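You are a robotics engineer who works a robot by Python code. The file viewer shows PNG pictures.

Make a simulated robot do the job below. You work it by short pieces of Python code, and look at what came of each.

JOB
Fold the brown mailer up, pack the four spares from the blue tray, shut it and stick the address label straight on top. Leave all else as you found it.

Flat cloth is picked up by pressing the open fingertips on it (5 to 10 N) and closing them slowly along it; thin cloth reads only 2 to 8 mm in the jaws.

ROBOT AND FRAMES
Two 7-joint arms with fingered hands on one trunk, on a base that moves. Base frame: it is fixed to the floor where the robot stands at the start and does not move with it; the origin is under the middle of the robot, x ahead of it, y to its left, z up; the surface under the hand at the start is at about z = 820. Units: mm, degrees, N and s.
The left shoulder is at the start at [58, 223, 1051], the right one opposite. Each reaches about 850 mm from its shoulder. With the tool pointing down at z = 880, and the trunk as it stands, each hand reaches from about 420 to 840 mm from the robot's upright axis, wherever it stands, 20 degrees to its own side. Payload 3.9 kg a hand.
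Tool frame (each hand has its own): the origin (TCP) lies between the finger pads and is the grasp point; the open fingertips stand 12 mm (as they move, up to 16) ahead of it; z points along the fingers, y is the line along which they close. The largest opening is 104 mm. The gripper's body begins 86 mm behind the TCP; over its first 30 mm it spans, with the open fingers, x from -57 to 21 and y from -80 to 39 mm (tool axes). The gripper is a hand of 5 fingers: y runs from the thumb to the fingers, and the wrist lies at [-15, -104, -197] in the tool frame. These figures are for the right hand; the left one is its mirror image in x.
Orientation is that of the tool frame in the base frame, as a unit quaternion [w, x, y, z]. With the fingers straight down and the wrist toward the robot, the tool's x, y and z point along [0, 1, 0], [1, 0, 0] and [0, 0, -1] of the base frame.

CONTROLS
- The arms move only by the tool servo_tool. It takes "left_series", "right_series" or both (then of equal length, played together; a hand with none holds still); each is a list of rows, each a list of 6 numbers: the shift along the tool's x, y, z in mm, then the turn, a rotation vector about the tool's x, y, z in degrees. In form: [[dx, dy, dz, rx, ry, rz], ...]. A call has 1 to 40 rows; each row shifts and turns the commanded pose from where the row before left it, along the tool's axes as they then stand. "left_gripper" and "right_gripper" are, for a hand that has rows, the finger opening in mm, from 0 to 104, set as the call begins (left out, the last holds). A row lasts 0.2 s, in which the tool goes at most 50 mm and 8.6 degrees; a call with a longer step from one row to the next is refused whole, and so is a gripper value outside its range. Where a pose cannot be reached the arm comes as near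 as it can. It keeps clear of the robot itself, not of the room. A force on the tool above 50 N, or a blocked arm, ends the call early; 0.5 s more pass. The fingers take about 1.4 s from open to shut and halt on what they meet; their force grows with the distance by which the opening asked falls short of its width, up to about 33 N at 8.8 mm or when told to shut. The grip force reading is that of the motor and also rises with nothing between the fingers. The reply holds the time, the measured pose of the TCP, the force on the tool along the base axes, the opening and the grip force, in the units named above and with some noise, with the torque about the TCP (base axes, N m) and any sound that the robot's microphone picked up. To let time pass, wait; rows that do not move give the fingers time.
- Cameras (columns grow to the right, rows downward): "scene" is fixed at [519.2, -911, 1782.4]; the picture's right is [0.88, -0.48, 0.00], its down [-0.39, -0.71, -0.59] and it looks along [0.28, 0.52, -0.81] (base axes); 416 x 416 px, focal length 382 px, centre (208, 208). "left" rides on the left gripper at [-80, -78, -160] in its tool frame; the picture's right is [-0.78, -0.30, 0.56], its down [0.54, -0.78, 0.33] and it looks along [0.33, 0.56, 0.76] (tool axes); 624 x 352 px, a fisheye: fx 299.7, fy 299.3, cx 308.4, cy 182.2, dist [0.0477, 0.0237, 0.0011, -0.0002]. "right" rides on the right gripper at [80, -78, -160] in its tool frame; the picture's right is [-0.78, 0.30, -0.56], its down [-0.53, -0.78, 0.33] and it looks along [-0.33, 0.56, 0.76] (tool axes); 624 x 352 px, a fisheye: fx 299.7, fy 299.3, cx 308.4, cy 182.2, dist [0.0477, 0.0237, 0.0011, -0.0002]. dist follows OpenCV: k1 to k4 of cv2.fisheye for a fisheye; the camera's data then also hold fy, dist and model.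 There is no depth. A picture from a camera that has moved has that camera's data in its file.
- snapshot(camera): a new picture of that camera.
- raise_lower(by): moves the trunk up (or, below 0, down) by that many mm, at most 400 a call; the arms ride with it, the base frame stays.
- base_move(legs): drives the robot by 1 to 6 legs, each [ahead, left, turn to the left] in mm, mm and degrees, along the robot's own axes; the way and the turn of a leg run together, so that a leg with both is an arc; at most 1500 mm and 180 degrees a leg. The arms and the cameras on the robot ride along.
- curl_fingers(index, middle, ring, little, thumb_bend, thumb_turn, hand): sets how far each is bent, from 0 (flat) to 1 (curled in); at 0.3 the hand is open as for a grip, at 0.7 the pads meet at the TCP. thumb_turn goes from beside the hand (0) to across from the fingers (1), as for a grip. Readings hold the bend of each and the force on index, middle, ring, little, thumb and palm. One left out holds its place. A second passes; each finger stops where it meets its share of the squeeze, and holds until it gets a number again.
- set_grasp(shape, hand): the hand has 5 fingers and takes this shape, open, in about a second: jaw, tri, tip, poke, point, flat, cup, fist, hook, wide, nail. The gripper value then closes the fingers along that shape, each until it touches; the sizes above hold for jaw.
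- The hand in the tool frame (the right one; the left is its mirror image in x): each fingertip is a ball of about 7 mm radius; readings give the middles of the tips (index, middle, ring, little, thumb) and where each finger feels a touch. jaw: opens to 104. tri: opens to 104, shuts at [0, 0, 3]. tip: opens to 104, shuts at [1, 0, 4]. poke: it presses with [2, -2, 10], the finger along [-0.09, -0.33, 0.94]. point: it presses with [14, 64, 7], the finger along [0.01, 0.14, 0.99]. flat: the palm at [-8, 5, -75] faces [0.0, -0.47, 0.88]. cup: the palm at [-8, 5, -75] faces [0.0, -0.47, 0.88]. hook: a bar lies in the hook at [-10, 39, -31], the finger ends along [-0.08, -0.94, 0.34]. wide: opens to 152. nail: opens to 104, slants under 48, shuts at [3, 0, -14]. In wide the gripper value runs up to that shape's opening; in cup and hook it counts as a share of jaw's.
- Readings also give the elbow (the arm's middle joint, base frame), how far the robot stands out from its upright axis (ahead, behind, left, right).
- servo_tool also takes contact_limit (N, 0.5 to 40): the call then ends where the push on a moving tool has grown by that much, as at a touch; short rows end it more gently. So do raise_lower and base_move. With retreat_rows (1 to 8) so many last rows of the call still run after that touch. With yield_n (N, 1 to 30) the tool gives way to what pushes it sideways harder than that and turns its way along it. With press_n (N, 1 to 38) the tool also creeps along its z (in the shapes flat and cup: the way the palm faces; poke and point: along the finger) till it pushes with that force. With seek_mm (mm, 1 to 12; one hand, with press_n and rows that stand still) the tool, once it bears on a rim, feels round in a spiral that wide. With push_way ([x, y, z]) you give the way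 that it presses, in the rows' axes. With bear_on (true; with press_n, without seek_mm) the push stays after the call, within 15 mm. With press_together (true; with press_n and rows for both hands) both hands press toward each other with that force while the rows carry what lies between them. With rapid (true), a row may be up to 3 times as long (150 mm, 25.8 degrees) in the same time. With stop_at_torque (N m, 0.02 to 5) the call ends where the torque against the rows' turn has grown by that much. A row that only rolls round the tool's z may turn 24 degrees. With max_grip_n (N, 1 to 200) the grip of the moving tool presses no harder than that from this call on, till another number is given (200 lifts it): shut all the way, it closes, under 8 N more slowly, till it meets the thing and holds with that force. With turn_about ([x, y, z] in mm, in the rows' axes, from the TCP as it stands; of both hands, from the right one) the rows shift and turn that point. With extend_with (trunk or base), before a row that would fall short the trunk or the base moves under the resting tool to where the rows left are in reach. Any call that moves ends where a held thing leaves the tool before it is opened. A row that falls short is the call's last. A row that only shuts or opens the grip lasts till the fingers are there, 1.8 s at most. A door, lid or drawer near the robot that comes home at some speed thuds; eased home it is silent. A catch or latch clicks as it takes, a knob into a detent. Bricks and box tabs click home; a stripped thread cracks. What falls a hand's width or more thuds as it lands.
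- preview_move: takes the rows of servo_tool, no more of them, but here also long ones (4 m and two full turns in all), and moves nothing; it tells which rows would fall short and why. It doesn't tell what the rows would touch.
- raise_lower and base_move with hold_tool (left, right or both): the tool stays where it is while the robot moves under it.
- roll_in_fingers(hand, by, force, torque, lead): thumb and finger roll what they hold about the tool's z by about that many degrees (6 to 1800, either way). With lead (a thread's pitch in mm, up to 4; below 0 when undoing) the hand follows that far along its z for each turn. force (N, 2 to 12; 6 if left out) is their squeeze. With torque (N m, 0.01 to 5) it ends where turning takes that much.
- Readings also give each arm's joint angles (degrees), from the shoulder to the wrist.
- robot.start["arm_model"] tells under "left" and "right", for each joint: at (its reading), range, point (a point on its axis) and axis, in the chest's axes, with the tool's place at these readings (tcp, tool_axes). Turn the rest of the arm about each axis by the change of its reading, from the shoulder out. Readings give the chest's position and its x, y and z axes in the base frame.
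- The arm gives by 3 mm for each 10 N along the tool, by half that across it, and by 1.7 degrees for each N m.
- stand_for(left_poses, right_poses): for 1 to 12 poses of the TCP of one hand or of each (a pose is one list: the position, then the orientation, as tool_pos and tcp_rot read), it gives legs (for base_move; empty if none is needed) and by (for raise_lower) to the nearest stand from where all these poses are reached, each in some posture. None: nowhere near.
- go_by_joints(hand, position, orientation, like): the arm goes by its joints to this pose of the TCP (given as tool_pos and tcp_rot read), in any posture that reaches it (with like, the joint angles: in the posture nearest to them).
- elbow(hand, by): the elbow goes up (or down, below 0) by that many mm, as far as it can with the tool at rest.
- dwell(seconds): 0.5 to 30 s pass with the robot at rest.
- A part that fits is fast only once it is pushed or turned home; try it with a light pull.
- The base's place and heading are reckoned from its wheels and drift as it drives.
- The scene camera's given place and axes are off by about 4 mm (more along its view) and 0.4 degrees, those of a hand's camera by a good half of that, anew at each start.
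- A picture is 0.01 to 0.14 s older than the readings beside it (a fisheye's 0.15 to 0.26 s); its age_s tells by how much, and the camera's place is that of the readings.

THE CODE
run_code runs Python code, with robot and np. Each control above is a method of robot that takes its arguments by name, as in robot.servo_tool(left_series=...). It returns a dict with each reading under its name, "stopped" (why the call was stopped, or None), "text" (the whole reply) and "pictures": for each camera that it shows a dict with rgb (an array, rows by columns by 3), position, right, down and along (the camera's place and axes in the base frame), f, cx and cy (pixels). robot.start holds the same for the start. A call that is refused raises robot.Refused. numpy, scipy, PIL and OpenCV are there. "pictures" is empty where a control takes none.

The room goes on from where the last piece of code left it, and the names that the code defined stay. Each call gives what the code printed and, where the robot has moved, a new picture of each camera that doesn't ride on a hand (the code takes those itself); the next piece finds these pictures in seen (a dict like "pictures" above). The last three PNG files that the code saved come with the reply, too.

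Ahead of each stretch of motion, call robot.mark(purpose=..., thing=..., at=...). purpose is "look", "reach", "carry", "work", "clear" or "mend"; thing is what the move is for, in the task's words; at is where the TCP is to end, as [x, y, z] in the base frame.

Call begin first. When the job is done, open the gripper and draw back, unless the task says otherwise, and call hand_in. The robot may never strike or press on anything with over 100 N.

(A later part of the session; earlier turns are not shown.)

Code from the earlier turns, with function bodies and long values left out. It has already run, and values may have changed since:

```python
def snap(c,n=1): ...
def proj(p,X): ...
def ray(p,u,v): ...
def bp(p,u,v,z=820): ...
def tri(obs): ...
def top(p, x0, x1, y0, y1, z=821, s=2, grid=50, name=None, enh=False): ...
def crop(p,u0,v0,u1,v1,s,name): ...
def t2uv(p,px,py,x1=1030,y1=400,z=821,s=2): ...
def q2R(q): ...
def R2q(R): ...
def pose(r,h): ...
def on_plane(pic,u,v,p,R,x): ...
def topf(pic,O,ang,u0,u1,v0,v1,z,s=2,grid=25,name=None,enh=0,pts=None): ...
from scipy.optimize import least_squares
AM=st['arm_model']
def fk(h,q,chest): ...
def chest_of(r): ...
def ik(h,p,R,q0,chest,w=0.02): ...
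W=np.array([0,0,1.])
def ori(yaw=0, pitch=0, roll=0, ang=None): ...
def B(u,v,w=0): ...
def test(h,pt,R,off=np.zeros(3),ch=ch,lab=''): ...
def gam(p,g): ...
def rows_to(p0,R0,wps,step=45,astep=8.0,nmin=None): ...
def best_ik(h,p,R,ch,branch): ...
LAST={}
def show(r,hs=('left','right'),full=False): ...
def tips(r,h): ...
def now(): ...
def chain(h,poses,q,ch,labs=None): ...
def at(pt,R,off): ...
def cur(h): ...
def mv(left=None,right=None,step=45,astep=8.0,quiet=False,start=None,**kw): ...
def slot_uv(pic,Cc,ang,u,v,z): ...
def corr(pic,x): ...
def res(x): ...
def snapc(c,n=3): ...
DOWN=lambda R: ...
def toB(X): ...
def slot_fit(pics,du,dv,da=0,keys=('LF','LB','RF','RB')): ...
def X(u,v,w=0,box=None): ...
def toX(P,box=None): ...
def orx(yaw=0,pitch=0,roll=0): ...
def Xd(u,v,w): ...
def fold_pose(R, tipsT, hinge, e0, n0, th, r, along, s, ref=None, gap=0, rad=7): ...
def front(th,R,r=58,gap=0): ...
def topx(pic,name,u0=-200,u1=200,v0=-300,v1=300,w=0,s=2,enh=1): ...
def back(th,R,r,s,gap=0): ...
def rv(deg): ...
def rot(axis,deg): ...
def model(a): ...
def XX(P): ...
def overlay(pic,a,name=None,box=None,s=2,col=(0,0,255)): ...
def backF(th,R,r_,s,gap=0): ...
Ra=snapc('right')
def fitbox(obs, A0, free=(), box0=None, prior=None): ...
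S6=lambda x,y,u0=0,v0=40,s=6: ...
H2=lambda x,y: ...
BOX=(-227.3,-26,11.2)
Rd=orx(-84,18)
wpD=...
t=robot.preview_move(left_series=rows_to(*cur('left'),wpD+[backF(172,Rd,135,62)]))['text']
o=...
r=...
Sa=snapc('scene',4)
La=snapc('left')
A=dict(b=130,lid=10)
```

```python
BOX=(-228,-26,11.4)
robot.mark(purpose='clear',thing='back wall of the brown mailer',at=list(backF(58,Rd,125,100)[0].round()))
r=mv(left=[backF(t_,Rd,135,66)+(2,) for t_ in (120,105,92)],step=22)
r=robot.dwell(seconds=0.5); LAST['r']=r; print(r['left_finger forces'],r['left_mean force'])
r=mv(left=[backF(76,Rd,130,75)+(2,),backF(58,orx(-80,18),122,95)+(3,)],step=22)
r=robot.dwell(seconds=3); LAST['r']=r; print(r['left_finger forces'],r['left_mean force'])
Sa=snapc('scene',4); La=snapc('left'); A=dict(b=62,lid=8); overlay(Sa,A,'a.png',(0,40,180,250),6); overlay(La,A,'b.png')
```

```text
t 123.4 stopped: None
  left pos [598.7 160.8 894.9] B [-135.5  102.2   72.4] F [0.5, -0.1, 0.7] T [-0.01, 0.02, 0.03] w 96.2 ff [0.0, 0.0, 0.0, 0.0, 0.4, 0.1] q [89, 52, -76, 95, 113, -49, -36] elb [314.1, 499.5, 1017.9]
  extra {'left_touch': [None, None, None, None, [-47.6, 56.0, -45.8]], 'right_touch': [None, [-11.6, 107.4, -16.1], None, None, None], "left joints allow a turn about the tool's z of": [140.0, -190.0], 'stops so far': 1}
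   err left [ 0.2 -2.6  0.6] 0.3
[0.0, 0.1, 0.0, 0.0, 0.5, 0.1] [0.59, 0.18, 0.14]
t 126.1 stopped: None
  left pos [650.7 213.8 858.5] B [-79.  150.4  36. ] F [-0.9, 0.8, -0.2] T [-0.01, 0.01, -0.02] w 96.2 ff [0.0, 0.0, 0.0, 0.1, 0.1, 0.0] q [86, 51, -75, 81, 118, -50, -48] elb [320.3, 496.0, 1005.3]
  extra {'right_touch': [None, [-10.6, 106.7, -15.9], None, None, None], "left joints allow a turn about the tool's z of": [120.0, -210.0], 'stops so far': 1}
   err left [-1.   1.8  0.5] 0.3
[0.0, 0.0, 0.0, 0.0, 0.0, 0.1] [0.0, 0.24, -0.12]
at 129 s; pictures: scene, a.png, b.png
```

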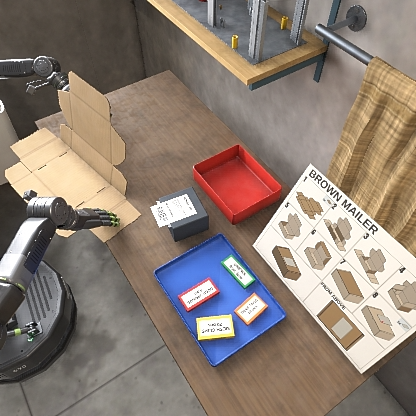

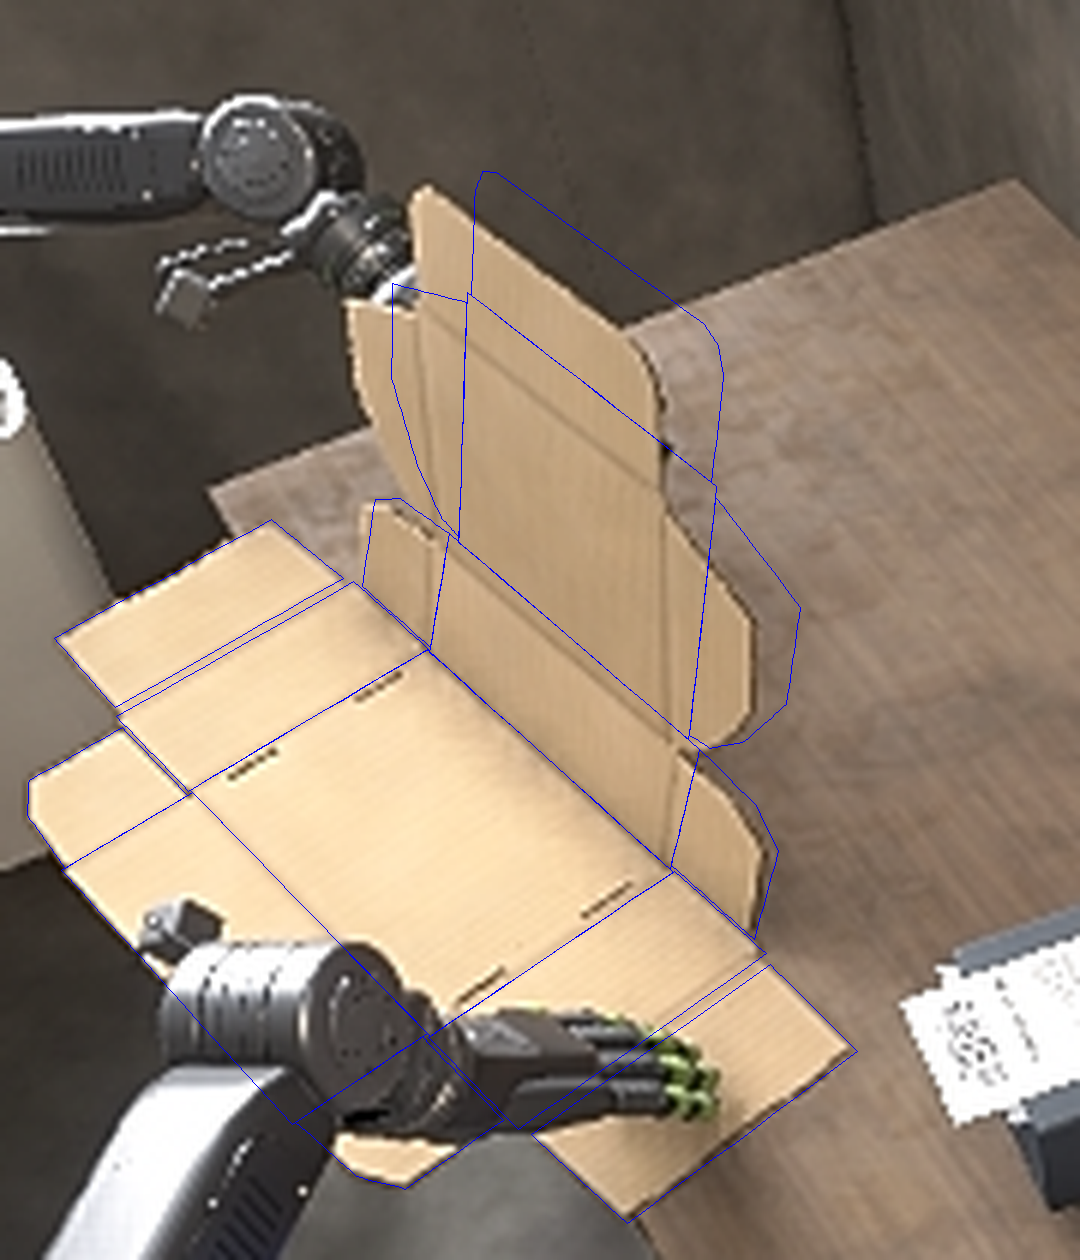

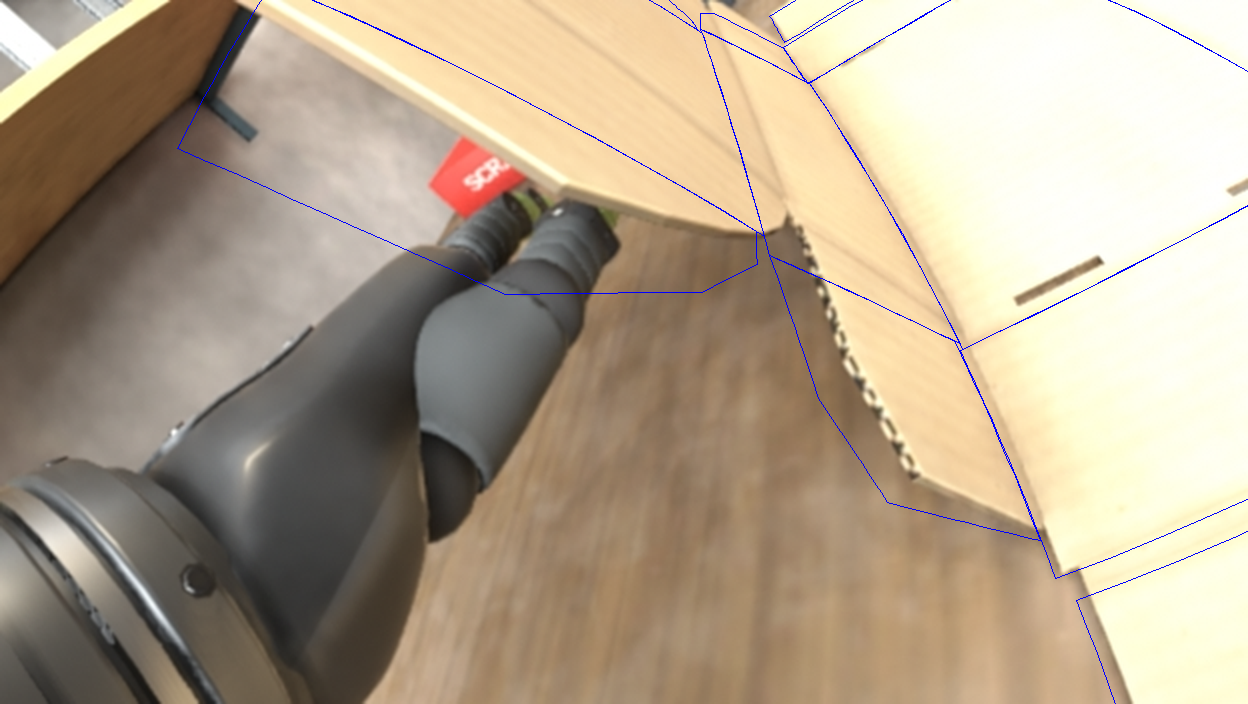

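```python
o=[(Sa,S6(347,302),('wL',4)),(Sa,S6(662,494),('lid',1)),(Sa,S6(755,622),('wR',4)),(Sa,S6(752,698),('wR',3)),(La,H2(565,190),('wL',3)),(La,H2(915,477),('ebL',2)),(La,H2(1058,268),(40.8,112.1,0)),(Sa,S6(379,686),(40.8,112.1,0)),(Sa,S6(253,763),(-40.8,112.1,0)),(Sa,S6(607,900),(40.8,-112.1,0)),(Sa,S6(481,986),(-40.8,-112.1,0))]
BOX,A=fitbox(o,dict(b=70,lid=8),free=('b','lid'))
r=robot.dwell(seconds=8); LAST['r']=r
Lb=snapc('left'); Sb=snapc('scene',4); overlay(Lb,A,'b.png'); overlay(Sb,A,'a.png',(0,40,180,250),6)
```

```text
box [-229.7  -29.    11.4] {'b': np.float64(67.6), 'lid': np.float64(11.0)} res [ 0.2 -1.2  0.5  1.7  0.3  0.6  1.   3.4  2.6  2.3  0.  -2.4 -1.6  5.2
  0.1  1.   0.1  0.7  0.5  1.2  0.   1.3]
at 137 s; pictures: scene, b.png, a.png
```

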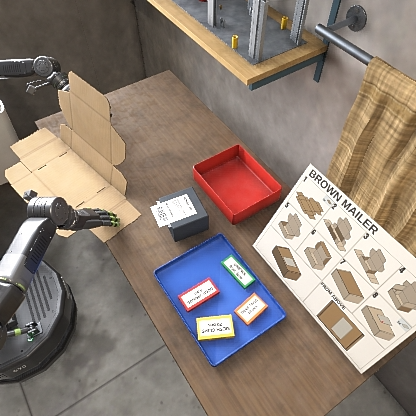

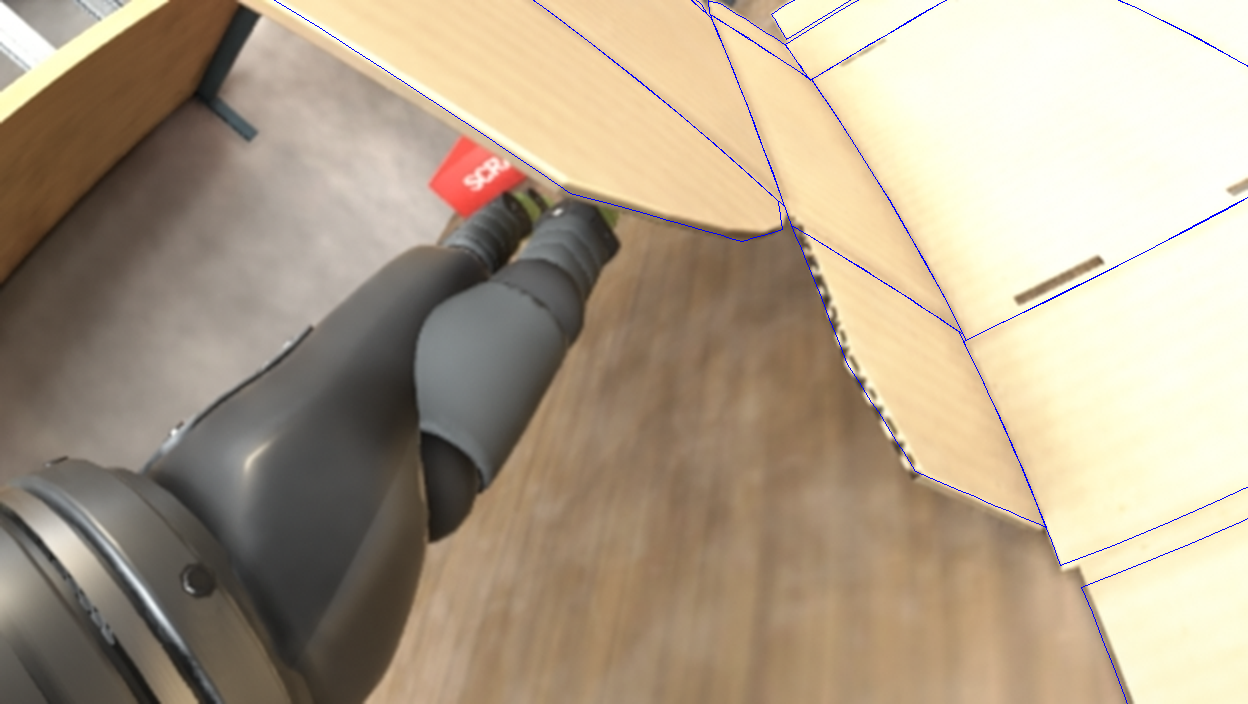

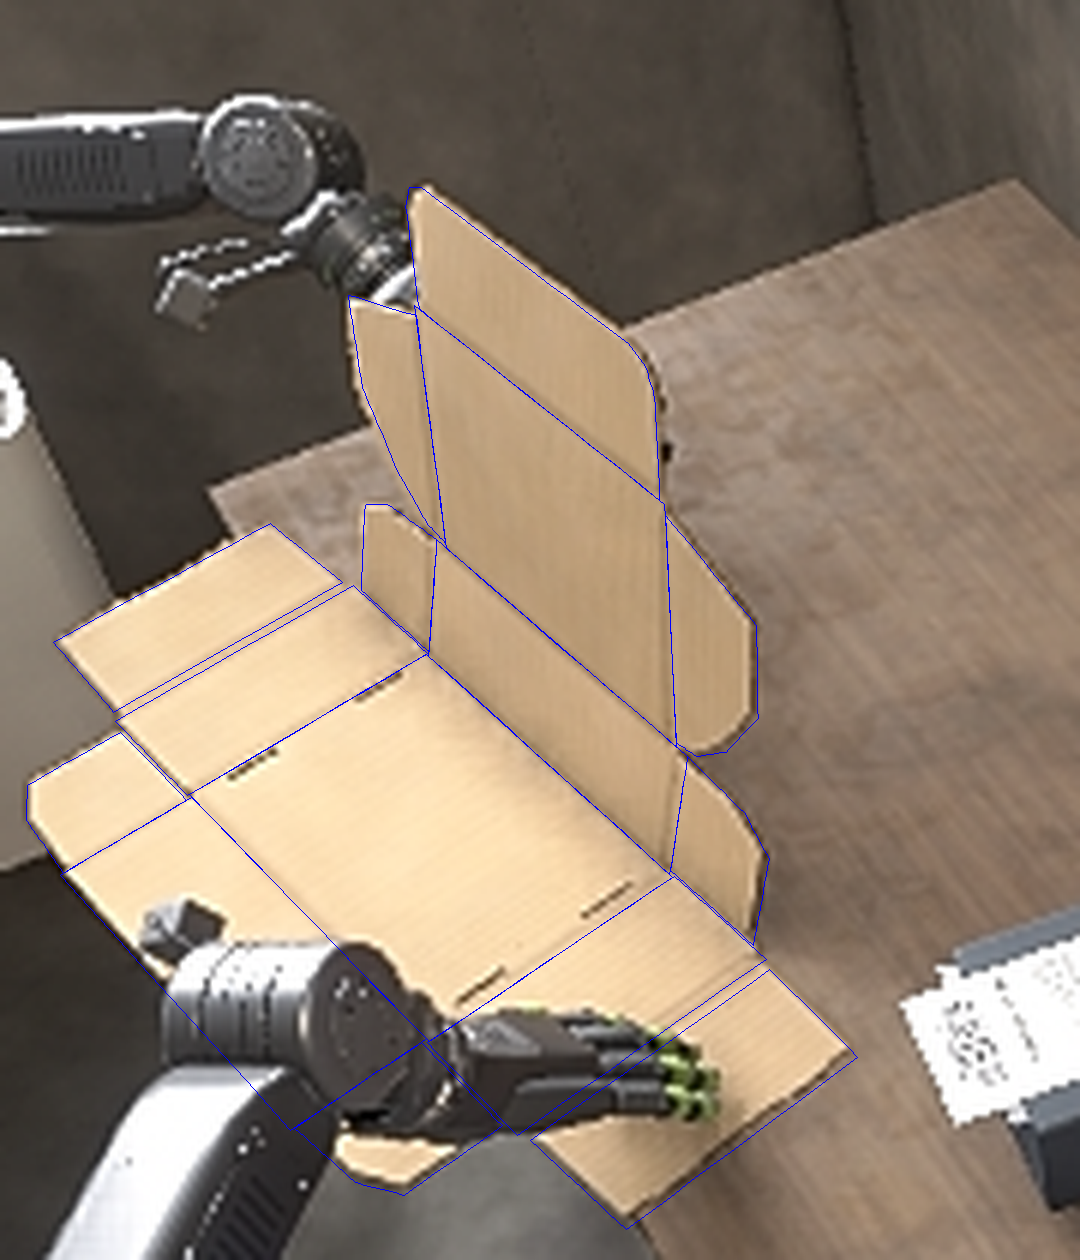

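```python
BOX=(-229,-27,11.3)
FLT=np.array([[-11.5,96,-24.5],[10.5,106.5,-20],[32.4,98,-24],[55,75.8,-36.8],[-40.3,56.5,-47]]); MTL=FLT[1]
print(toX(tips(LAST['r'],'left')).round(), toB(tips(LAST['r'],'right')[1]).round())
RL=orx(-12,-25)
wl=[at(X(192,215,112),orx(-76,16),MTL),at(X(70,235,120),orx(-50,0),MTL),at(X(25,110,90),orx(-15,-22),MTL),at(X(58,78,12),RL,MTL)]
piv=toB(tips(LAST['r'],'right')[1])[:2]
def swung(da):
    a=np.radians(da); M=np.array([[np.cos(a),-np.sin(a)],[np.sin(a),np.cos(a)]]); c=piv+M@(np.array(BOX[:2])-piv); return (c[0],c[1],BOX[2]+da)
print(swung(-11.3))
wl2=[at(X(73,78,11,swung(d_)),ori(BOX[2]-12+d_*.3,-25),MTL) for d_ in (0,-4,-8,-11.3)]
t=robot.preview_move(left_series=rows_to(*cur('left'),wl+wl2+[at(X(30,75,5,swung(-11.3)),ori(-3,-36),MTL)]))['text']; print(t[:300])
q=chain('left',wl+wl2+[at(X(30,75,5,swung(-11.3)),ori(-3,-36),MTL)],np.array(r['left_joint angles']),chest_of(r))
```

```text
[[186.  60.  90.]
 [209.  54.  88.]
 [229.  66.  90.]
 [247.  95.  95.]
 [148.  99.  98.]] [-177. -245.    5.]
(np.float64(-185.24899247440644), np.float64(-21.106545128019746), 0.0)
every row is in reach
left fingertips at the last pose, as now bent (base frame): [[579.0, 87.0, 839.0], [583.0, 110.0, 829.0], [578.0, 131.0, 837.0], [567.0, 154.0, 860.0], [560.0, 58.0, 880.0]]
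0 [583. 362. 886.] [ 85  71 -71  86 127 -59 -56] 0.0 0.0 elb [ 220.  557. 1025.] wr [ 517.  504. 1047.]
1 [423. 319. 922.] [ 91  90 -65 133  94 -65  11] 0.0 0.0 elb [ 118.  580. 1056.] wr [ 345.  390. 1120.]
2 [404. 123. 934.] [112  38 -81 126  92 -98  90] 0.0 0.0 elb [ 363.  437. 1111.] wr [ 381.  138. 1156.]
3 [447.  97. 861.] [103  32 -88 116  83 -92  89] 0.0 0.0 elb [ 386.  410. 1071.] wr [ 434.  111. 1084.]
4 [461. 101. 860.] [103  32 -88 114  82 -91  86] 0.0 0.0 elb [ 385.  411. 1070.] wr [ 449.  115. 1083.]
5 [482. 104. 860.] [103  32 -88 109  82 -90  81] 0.0 0.0 elb [ 386.  409. 1069.] wr [ 470.  118. 1083.]
6 [504. 105. 860.] [103  31 -88 105  82 -90  76] 0.0 0.0 elb [ 389.  405. 1069.] wr [ 492.  120. 1083.]
7 [521. 105. 860.] [103  30 -89 101  82 -89  72] 0.0 0.0 elb [ 392.  399. 1068.] wr [ 509.  120. 1083.]
8 [486.  97. 874.] [103  28 -86  98  93 -94  72] 0.0 0.0 elb [ 396.  390. 1069.] wr [ 517.  113. 1095.]
at 137 s; pictures: scene
```

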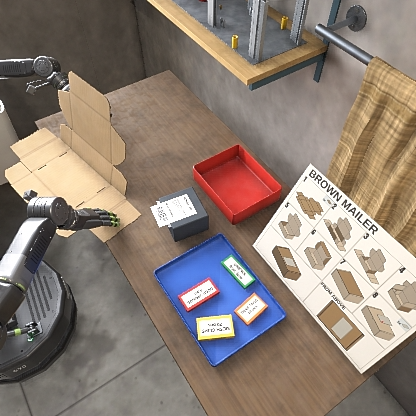

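```python
robot.mark(purpose='mend',thing='brown mailer, swung square again',at=list(wl2[-1][0].round()))
p,R=cur('right')
r=mv(left=wl,right=[(p+6*W,R,3)])
if not r['stopped']:
    r=mv(left=[w+(2,) for w in wl2],step=12)
    Sa=snapc('scene',4); La=snapc('left'); Ra=snapc('right'); BOX0=BOX; BOX=swung(-11.3)
    overlay(Sa,A,'a.png',(0,40,180,250),6); overlay(La,A,'b.png'); overlay(Ra,A,'c.png')
```

```text
t 141.4 stopped: None
  left pos [447.3  95.6 861.2] B [-292.    50.6   38.7] F [1.0, 0.2, -0.3] T [0.01, 0.0, 0.02] w 96.2 ff [0.0, 0.1, 0.0, 0.0, 0.0, 0.1] q [101, 32, -85, 117, 81, -94, 89] elb [391.5, 408.4, 1060.4]
  right pos [ 484.4 -226.8  833.1] B [-283.6 -273.8   10.6] F [0.7, 0.7, 14.6] T [0.52, -1.46, 0.06] w 96.0 ff [0.0, 14.1, 0.0, 0.1, 0.0, 0.0] q [104, 68, -96, 120, -100, 67, -151] elb [240.5, -490.0, 1060.6]
  extra {'right_touch': [None, [-11.0, 107.4, -15.0], None, None, None], "left joints allow a turn about the tool's z of": [220.0, -130.0], "right joints allow a turn about the tool's z of": [340.0, -10.0], 'stops so far': 1}
   err left [ 0.5 -0.9 -0.2] 0.1
   err right [-1.4 -1.9 -4.2] 1.3
t 143.5 stopped: None
  left pos [520.3 105.4 862. ] B [-218.5   53.9   39.5] F [-1.2, -0.1, 0.4] T [0.04, 0.03, -0.03] w 96.2 ff [0.0, 1.1, 0.0, 0.0, 0.0, 0.0] q [100, 30, -85, 102, 80, -92, 72] elb [393.0, 397.9, 1056.6]
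  extra {'left_touch': [None, [15.7, 114.3, -19.7], None, None, None], 'right_touch': [None, [-11.3, 107.3, -15.9], None, None, None], "left joints allow a turn about the tool's z of": [140.0, -110.0], 'stops so far': 1}
   err left [-0.8 -0.   1.6] 0.1
at 144 s; pictures: scene, a.png, b.png, c.png
```

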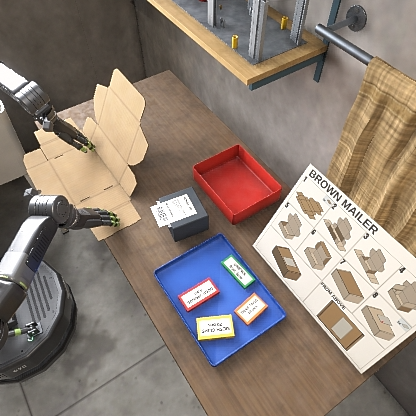

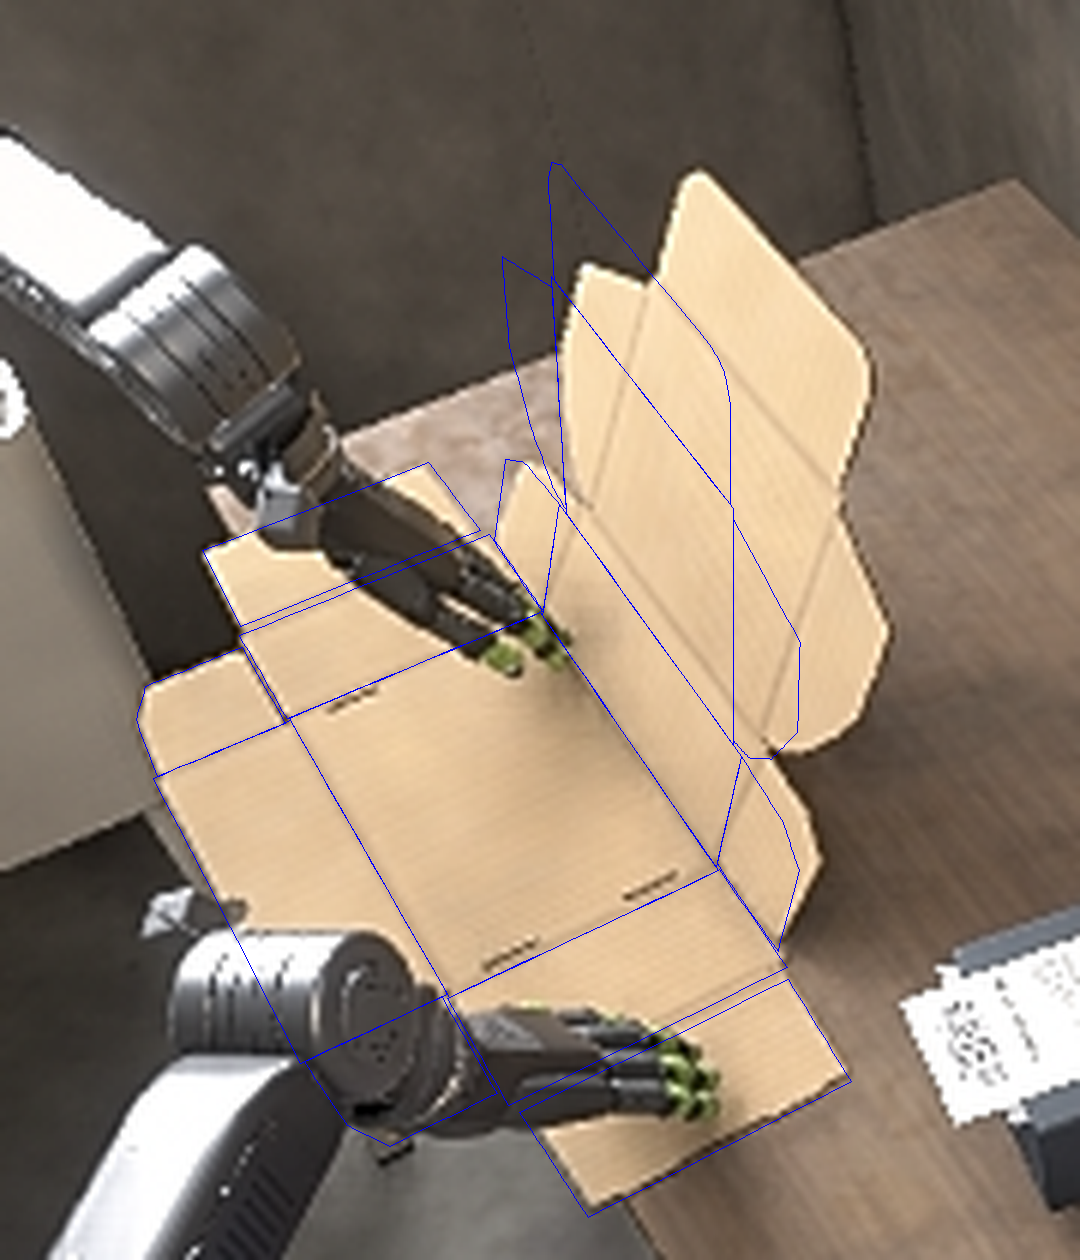

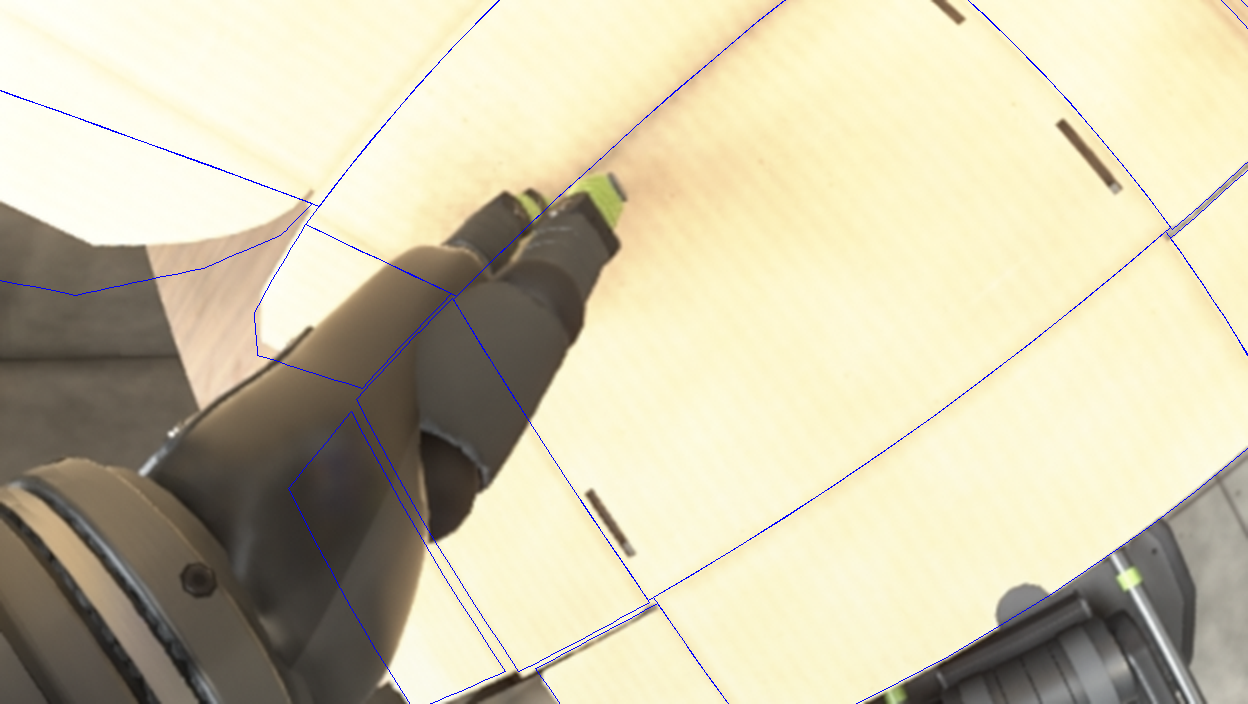

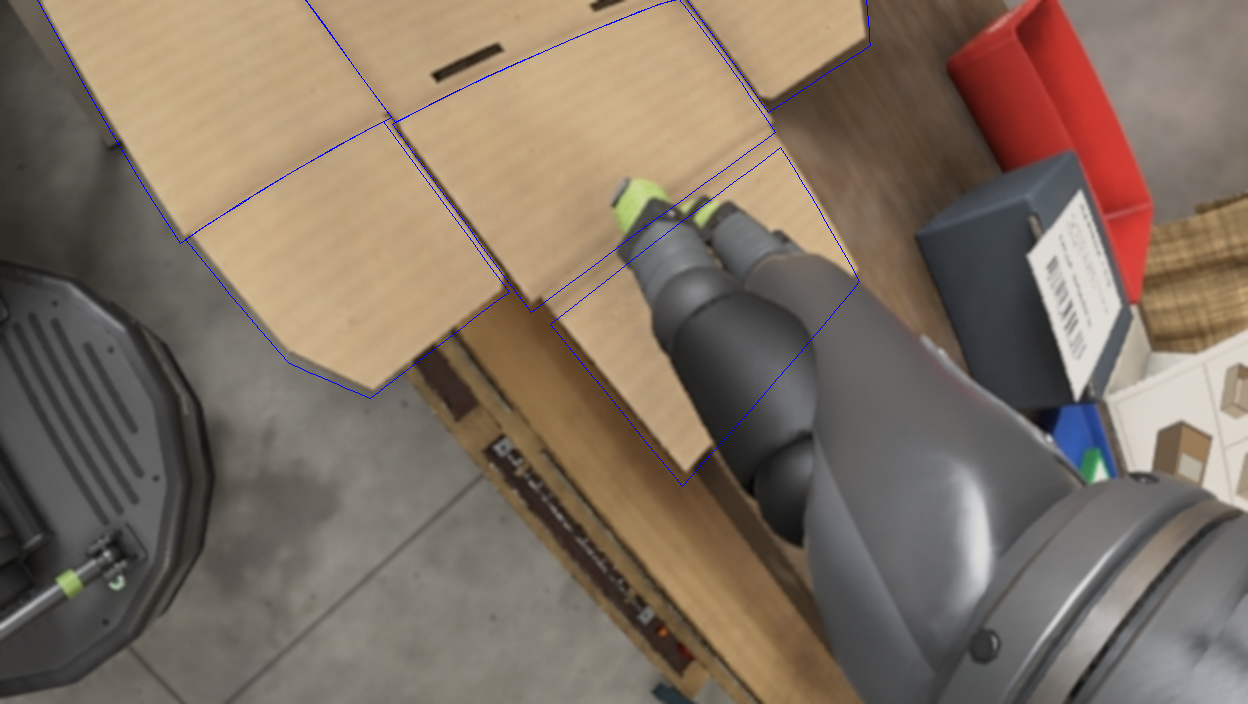

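```python
BOX=(-184,-20,0.0)
RL2=orx(-4,-35)
robot.mark(purpose='reach',thing='base panel of the brown mailer',at=list(at(X(30,72,6),RL2,MTL)[0].round()))
r=mv(left=[at(X(40,73,15),orx(-3,-31),MTL)+(2,),at(X(30,72,5),RL2,MTL)+(2,)],step=20)
p,R=cur('left')
r=mv(left=[(p-4*W,R,3),(p-4*W,R,3)],press_n=18,push_way=DOWN(R),bear_on=True)
print(toX(tips(r,'left')).round())
Sa=snapc('scene',4); overlay(Sa,A,'a.png',(0,40,180,250),6)
FRT=FLT*np.array([-1,1,1]); MTR=FRT[1]
def frontR(th,R,r_=64,gap=0): return fold_pose(R,FRT[:4],(-77,0,-1),(-1,0,0),(0,0,1),th,r_,(0,1,0),-72,ref=2,gap=gap)
Rf=orx(42,33)
p,R=cur('right')
wr0=[at(X(-5,-226,35),R,MTR),at(X(-150,-235,40),orx(34,15),MTR),at(X(-190,-170,-12),orx(42,31),MTR),at(X(-180,-90,-24),Rf,MTR),frontR(0,Rf,gap=10)]
wr1=[frontR(0,Rf),frontR(20,Rf),frontR(40,Rf),frontR(60,orx(42,32)),frontR(80,orx(42,30)),frontR(100,orx(42,27)),frontR(120,orx(42,24)),frontR(138,orx(42,21))]
print(robot.preview_move(right_series=rows_to(p,R,wr0+wr1))['text'][:400])
q=chain('right',wr0+wr1,np.array(r['right_joint angles']),chest_of(r))
```

```text
t 144.9 stopped: None
  left pos [485.7  98.2 871.9] B [-253.6   49.8   49.4] F [-0.2, 0.3, 1.6] T [0.03, -0.22, 0.01] w 96.2 ff [0.0, 2.0, 0.0, 0.1, 0.2, 0.1] q [101, 29, -84, 100, 90, -96, 73] elb [398.2, 390.8, 1059.9]
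  extra {'left_touch': [None, [11.1, 110.4, -16.3], None, None, None], 'right_touch': [None, [-10.3, 106.8, -15.4], None, None, None], "left joints allow a turn about the tool's z of": [140.0, -100.0], 'stops so far': 1}
   err left [-0.5  1.4 -0.3] 0.4
t 146.6 stopped: None
  left pos [487.1  97.  867.2] B [-252.3   48.5   44.7] F [-4.0, 1.5, 16.2] T [0.28, -1.58, 0.17] w 96.2 ff [0.1, 16.3, 0.0, 0.1, 0.0, 0.0] q [100, 29, -84, 102, 87, -94, 74] elb [399.3, 392.2, 1058.3]
  extra {'left_mean force': [-4.04, 0.67, 16.12], 'left_still pressing with': 18, 'left_touch': [None, [9.1, 112.5, -17.6], None, None, None], 'right_mean force': [3.5, 1.37, 12.42], 'right_touch': [None, [-11.4, 107.8, -15.5], None, None, None], "left joints allow a turn about the tool's z of": [140.0, -100.0], 'stops so far': 1}
   err left [ 1.4 -1.2 -0.7] 2.6
[[ 26.  51.  15.]
 [ 33.  74.   4.]
 [ 30.  95.  13.]
 [ 19. 118.  36.]
 [  1.  22.  55.]]
right hand would fall short: row 10, 11, 12, 13, 16, 17 (row 10: joint 3, 7 at its end (1 is at the shoulder); short by 28.0 mm and 1.0 degrees; another posture of the arm reaches the last pose; with extend_with the robot looks for a place from which the rows are in reach)
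right fingertips at the last pose, as now bent (base frame): [[498.0, -10.0, 857.0], [523.0, -17.0, 855.0], [533.0, -39.0, 856
0 [ 474. -227.  864.] [ 107   69  -94  121  -96   71 -151] 0.0 0.0 elb [ 232. -491. 1069.] wr [ 433. -265. 1081.]
1 [ 350. -266.  816.] [  32  118  -61  142 -129   -5 -154] 0.0 0.0 elb [  51. -489. 1185.] wr [ 242. -373.  979.]
2 [ 324. -204.  739.] [  97  105 -141  135 -143  -13 -172] 0.1 0.0 elb [  25. -513. 1039.] wr [ 205. -354.  854.]
3 [ 329. -121.  724.] [ -33   63  -10  139 -159    5 -168] 0.0 0.0 elb [   7. -482.  925.] wr [ 207. -274.  832.]
4 [356. -78. 729.] [ -15   55  -23  139 -157   18 -171] 0.0 0.0 elb [  33. -455.  865.] wr [ 234. -231.  837.]
5 [356. -78. 739.] [ -15   55  -22  141 -157   20 -170] 0.0 0.0 elb [  34. -457.  868.] wr [ 234. -231.  847.]
6 [357. -78. 762.] [ -14   57  -20  144 -156   22 -166] 1.4 0.5 elb [  43. -465.  876.] wr [ 237. -232.  869.]
7 [366. -77. 783.] [  -7   63  -24  144 -157   20 -159] 6.0 2.2 elb [  71. -480.  895.] wr [ 252. -237.  882.]
8 [380. -77. 801.] [   6   68  -31  144 -157   22 -151] 7.7 2.8 elb [ 106. -491.  916.] wr [ 272. -238.  903.]
9 [399. -77. 813.] [  21   69  -39  144 -151   28 -149] 5.7 2.0 elb [ 137. -493.  927.] wr [ 291. -232.  927.]
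10 [418. -77. 820.] [  29   66  -41  144 -145   38 -151] 0.0 0.0 elb [ 160. -486.  918.] wr [ 305. -221.  948.]
11 [438. -78. 819.] [  36   63  -43  140 -138   42 -155] 0.0 0.0 elb [ 182. -478.  913.] wr [ 329. -217.  957.]
12 [453. -79. 813.] [  40   60  -45  137 -134   46 -158] 0.0 0.0 elb [ 198. -470.  908.] wr [ 349. -212.  959.]
at 147 s; pictures: scene, a.png
```

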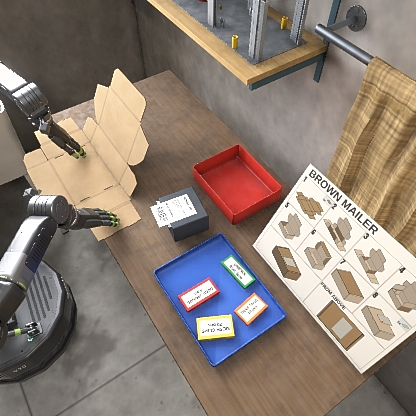

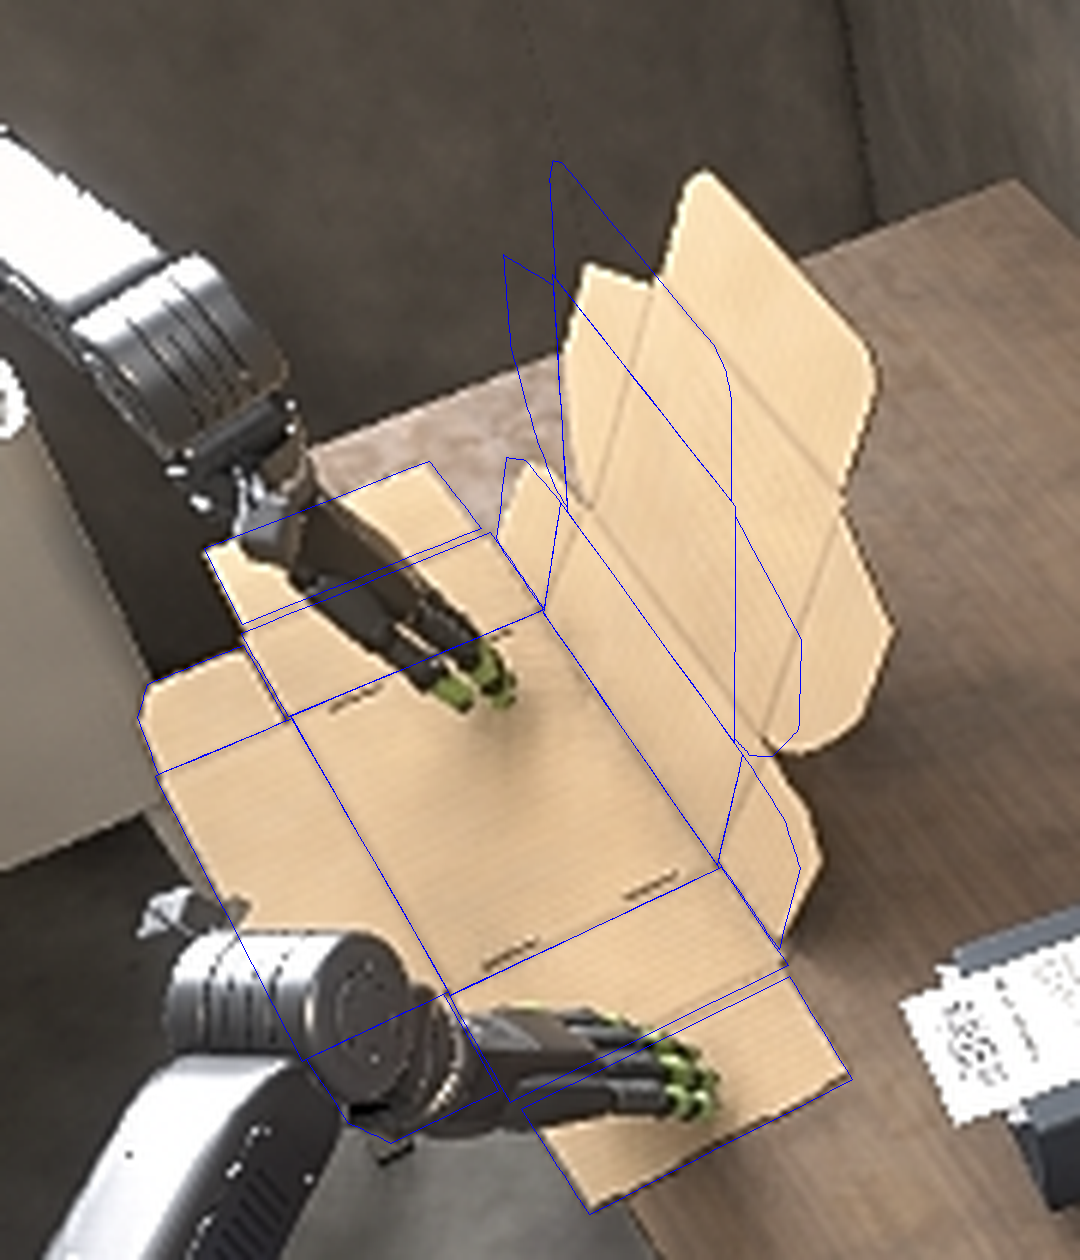

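```python
chn=chest_of(r); qR=np.array(r['right_joint angles'])
Rf=orx(62,33)
def frontR(th,R,r_=65,gap=0): return fold_pose(R,FRT[:4],(-77,0,-1),(-1,0,0),(0,0,1),th,r_,(0,1,0),-85,ref=3,gap=gap)
HP=np.array([[-11,106,-20],[-55,76,-37],[40,56,-47],[80,-78,-160],[0,30,-75]])
def sweep(q0,q1,n=12):
    out=[]
    for s in np.linspace(0,1,n):
        p,R,pts=fk('right',q0+(q1-q0)*s,chn); out.append(np.vstack([p+HP@R.T,pts[3]]))
    return np.array(out)
for lab,P0,P1 in [('a',at(X(-60,-290,130),orx(10,25),MTR),at(X(-150,-250,90),orx(45,33),MTR)),('b',at(X(-40,-270,170),orx(10,35),MTR),at(X(-150,-220,120),orx(45,40),MTR)),('c',at(X(-20,-250,100),orx(15,10),MTR),at(X(-170,-200,70),orx(55,30),MTR))]:
    q0,e,er=ik('right',*P0,qR,chn); q1,e1,er1=ik('right',*P1,np.array([q0[0],q0[1],q0[2],q0[3],60,-20,0]),chn)
    S_=sweep(q0,q1); print(lab,q0.round(),round(e,1),q1.round(),round(e1,1)); print(' min',S_[:,:5].reshape(-1,3).min(0).round(),'max',S_[:,:5].reshape(-1,3).max(0).round()); print(S_[:,0].round().astype(int).tolist())
wr0=[at(X(-185,-130,-5),Rf,MTR),at(X(-185,-60,-24),Rf,MTR),frontR(0,Rf,gap=10)]
wr1=[frontR(0,Rf),frontR(20,Rf),frontR(40,Rf),frontR(60,orx(62,32)),frontR(80,orx(62,30)),frontR(100,orx(62,27)),frontR(120,orx(62,24)),frontR(138,orx(62,21))]
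q=chain('right',wr0+wr1,q1,chn)
```

```text
a [ 110.  106. -106.  144. -132.   34. -137.] 3.5 [ 143.  130. -134.  127.  120.  -52.  -60.] 0.0
 min [ 216. -493.  832.] max [ 535. -224. 1103.]
[[530, -261, 951], [522, -252, 951], [521, -256, 963], [526, -274, 976], [532, -305, 980], [535, -338, 968], [533, -363, 940], [523, -369, 904], [506, -352, 872], [485, -315, 857], [461, -268, 869], [434, -228, 912]]
b [ 114.  101. -113.  144. -155.   31. -117.] 4.9 [ 148.  134. -138.  132.  119.  -50.  -58.] 0.0
 min [ 213. -471.  846.] max [ 549. -198. 1098.]
[[549, -240, 991], [540, -240, 969], [532, -242, 966], [530, -253, 973], [532, -275, 979], [534, -304, 973], [533, -328, 953], [525, -337, 921], [511, -322, 891], [490, -285, 877], [463, -237, 893], [431, -198, 942]]
c [ 105.   88.  -94.  137. -116.   51. -141.] 0.0 [ 137.  121. -138.  129.  125.  -49.  -67.] 0.0
 min [ 216. -454.  829.] max [ 563. -168. 1117.]
[[563, -217, 922], [536, -189, 915], [523, -173, 929], [523, -176, 952], [533, -197, 968], [544, -231, 967], [547, -265, 947], [538, -285, 912], [515, -283, 875], [482, -257, 851], [446, -218, 855], [410, -180, 892]]
0 [ 348. -179.  743.] [ 114   95 -147  128  164  -23 -116] 6.9 3.0 elb [  86. -520. 1031.] wr [ 286. -362.  867.]
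1 [ 342. -109.  724.] [  19   79  -57  130  164  -11 -120] 0.1 0.1 elb [ 121. -510.  974.] wr [ 280. -295.  832.]
2 [360. -81. 729.] [  40   74  -76  130  159   -5 -112] 0.0 0.0 elb [ 155. -503.  962.] wr [ 298. -267.  837.]
3 [360. -81. 739.] [  43   75  -78  132  158   -5 -110] 0.0 0.0 elb [ 156. -505.  970.] wr [ 298. -267.  847.]
4 [361. -81. 764.] [  56   78  -88  135  157   -3 -105] 0.0 0.0 elb [ 161. -509.  991.] wr [ 299. -266.  873.]
5 [370. -80. 785.] [  71   78 -100  136  156   -3  -99] 0.0 0.0 elb [ 170. -510. 1009.] wr [ 308. -266.  893.]
6 [385. -80. 802.] [  92   77 -116  136  155   -3  -93] 0.0 0.0 elb [ 187. -508. 1031.] wr [ 323. -264.  914.]
7 [404. -80. 814.] [ 108   73 -129  134  157   -2  -88] 0.0 0.0 elb [ 208. -501. 1057.] wr [ 344. -260.  933.]
8 [425. -82. 820.] [ 118   68 -136  131  159   -3  -84] 0.0 0.0 elb [ 231. -490. 1083.] wr [ 368. -256.  948.]
9 [446. -83. 817.] [ 122   62 -138  128  160   -4  -81] 0.0 0.0 elb [ 253. -477. 1101.] wr [ 391. -251.  955.]
10 [462. -84. 809.] [ 124   58 -140  124  161   -5  -80] 0.0 0.0 elb [ 271. -463. 1114.] wr [ 410. -245.  956.]
at 147 s; pictures: none, as the robot has not moved
```

```python
ps=snapc('scene',3) if True else None
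```

```text
at 147 s; pictures: none, as the robot has not moved
```

```python
ps=snapc('scene',3); pl=snapc('left',2); pr=snapc('right',2)
A={'b':52,'lid':11}
overlay(ps,A,'s.png',(0,20,260,300),4)
overlay(pl,A,'l.png',None,2); overlay(pr,A,'r.png',None,2)
print(AM['right']['range'])
```

```text
[[-66.0, 170.0], [-23.0, 147.0], [-147.0, 147.0], [2.0, 144.0], [-164.0, 164.0], [-115.0, 115.0], [-172.0, 172.0]]
at 147 s; pictures: s.png, l.png, r.png
```

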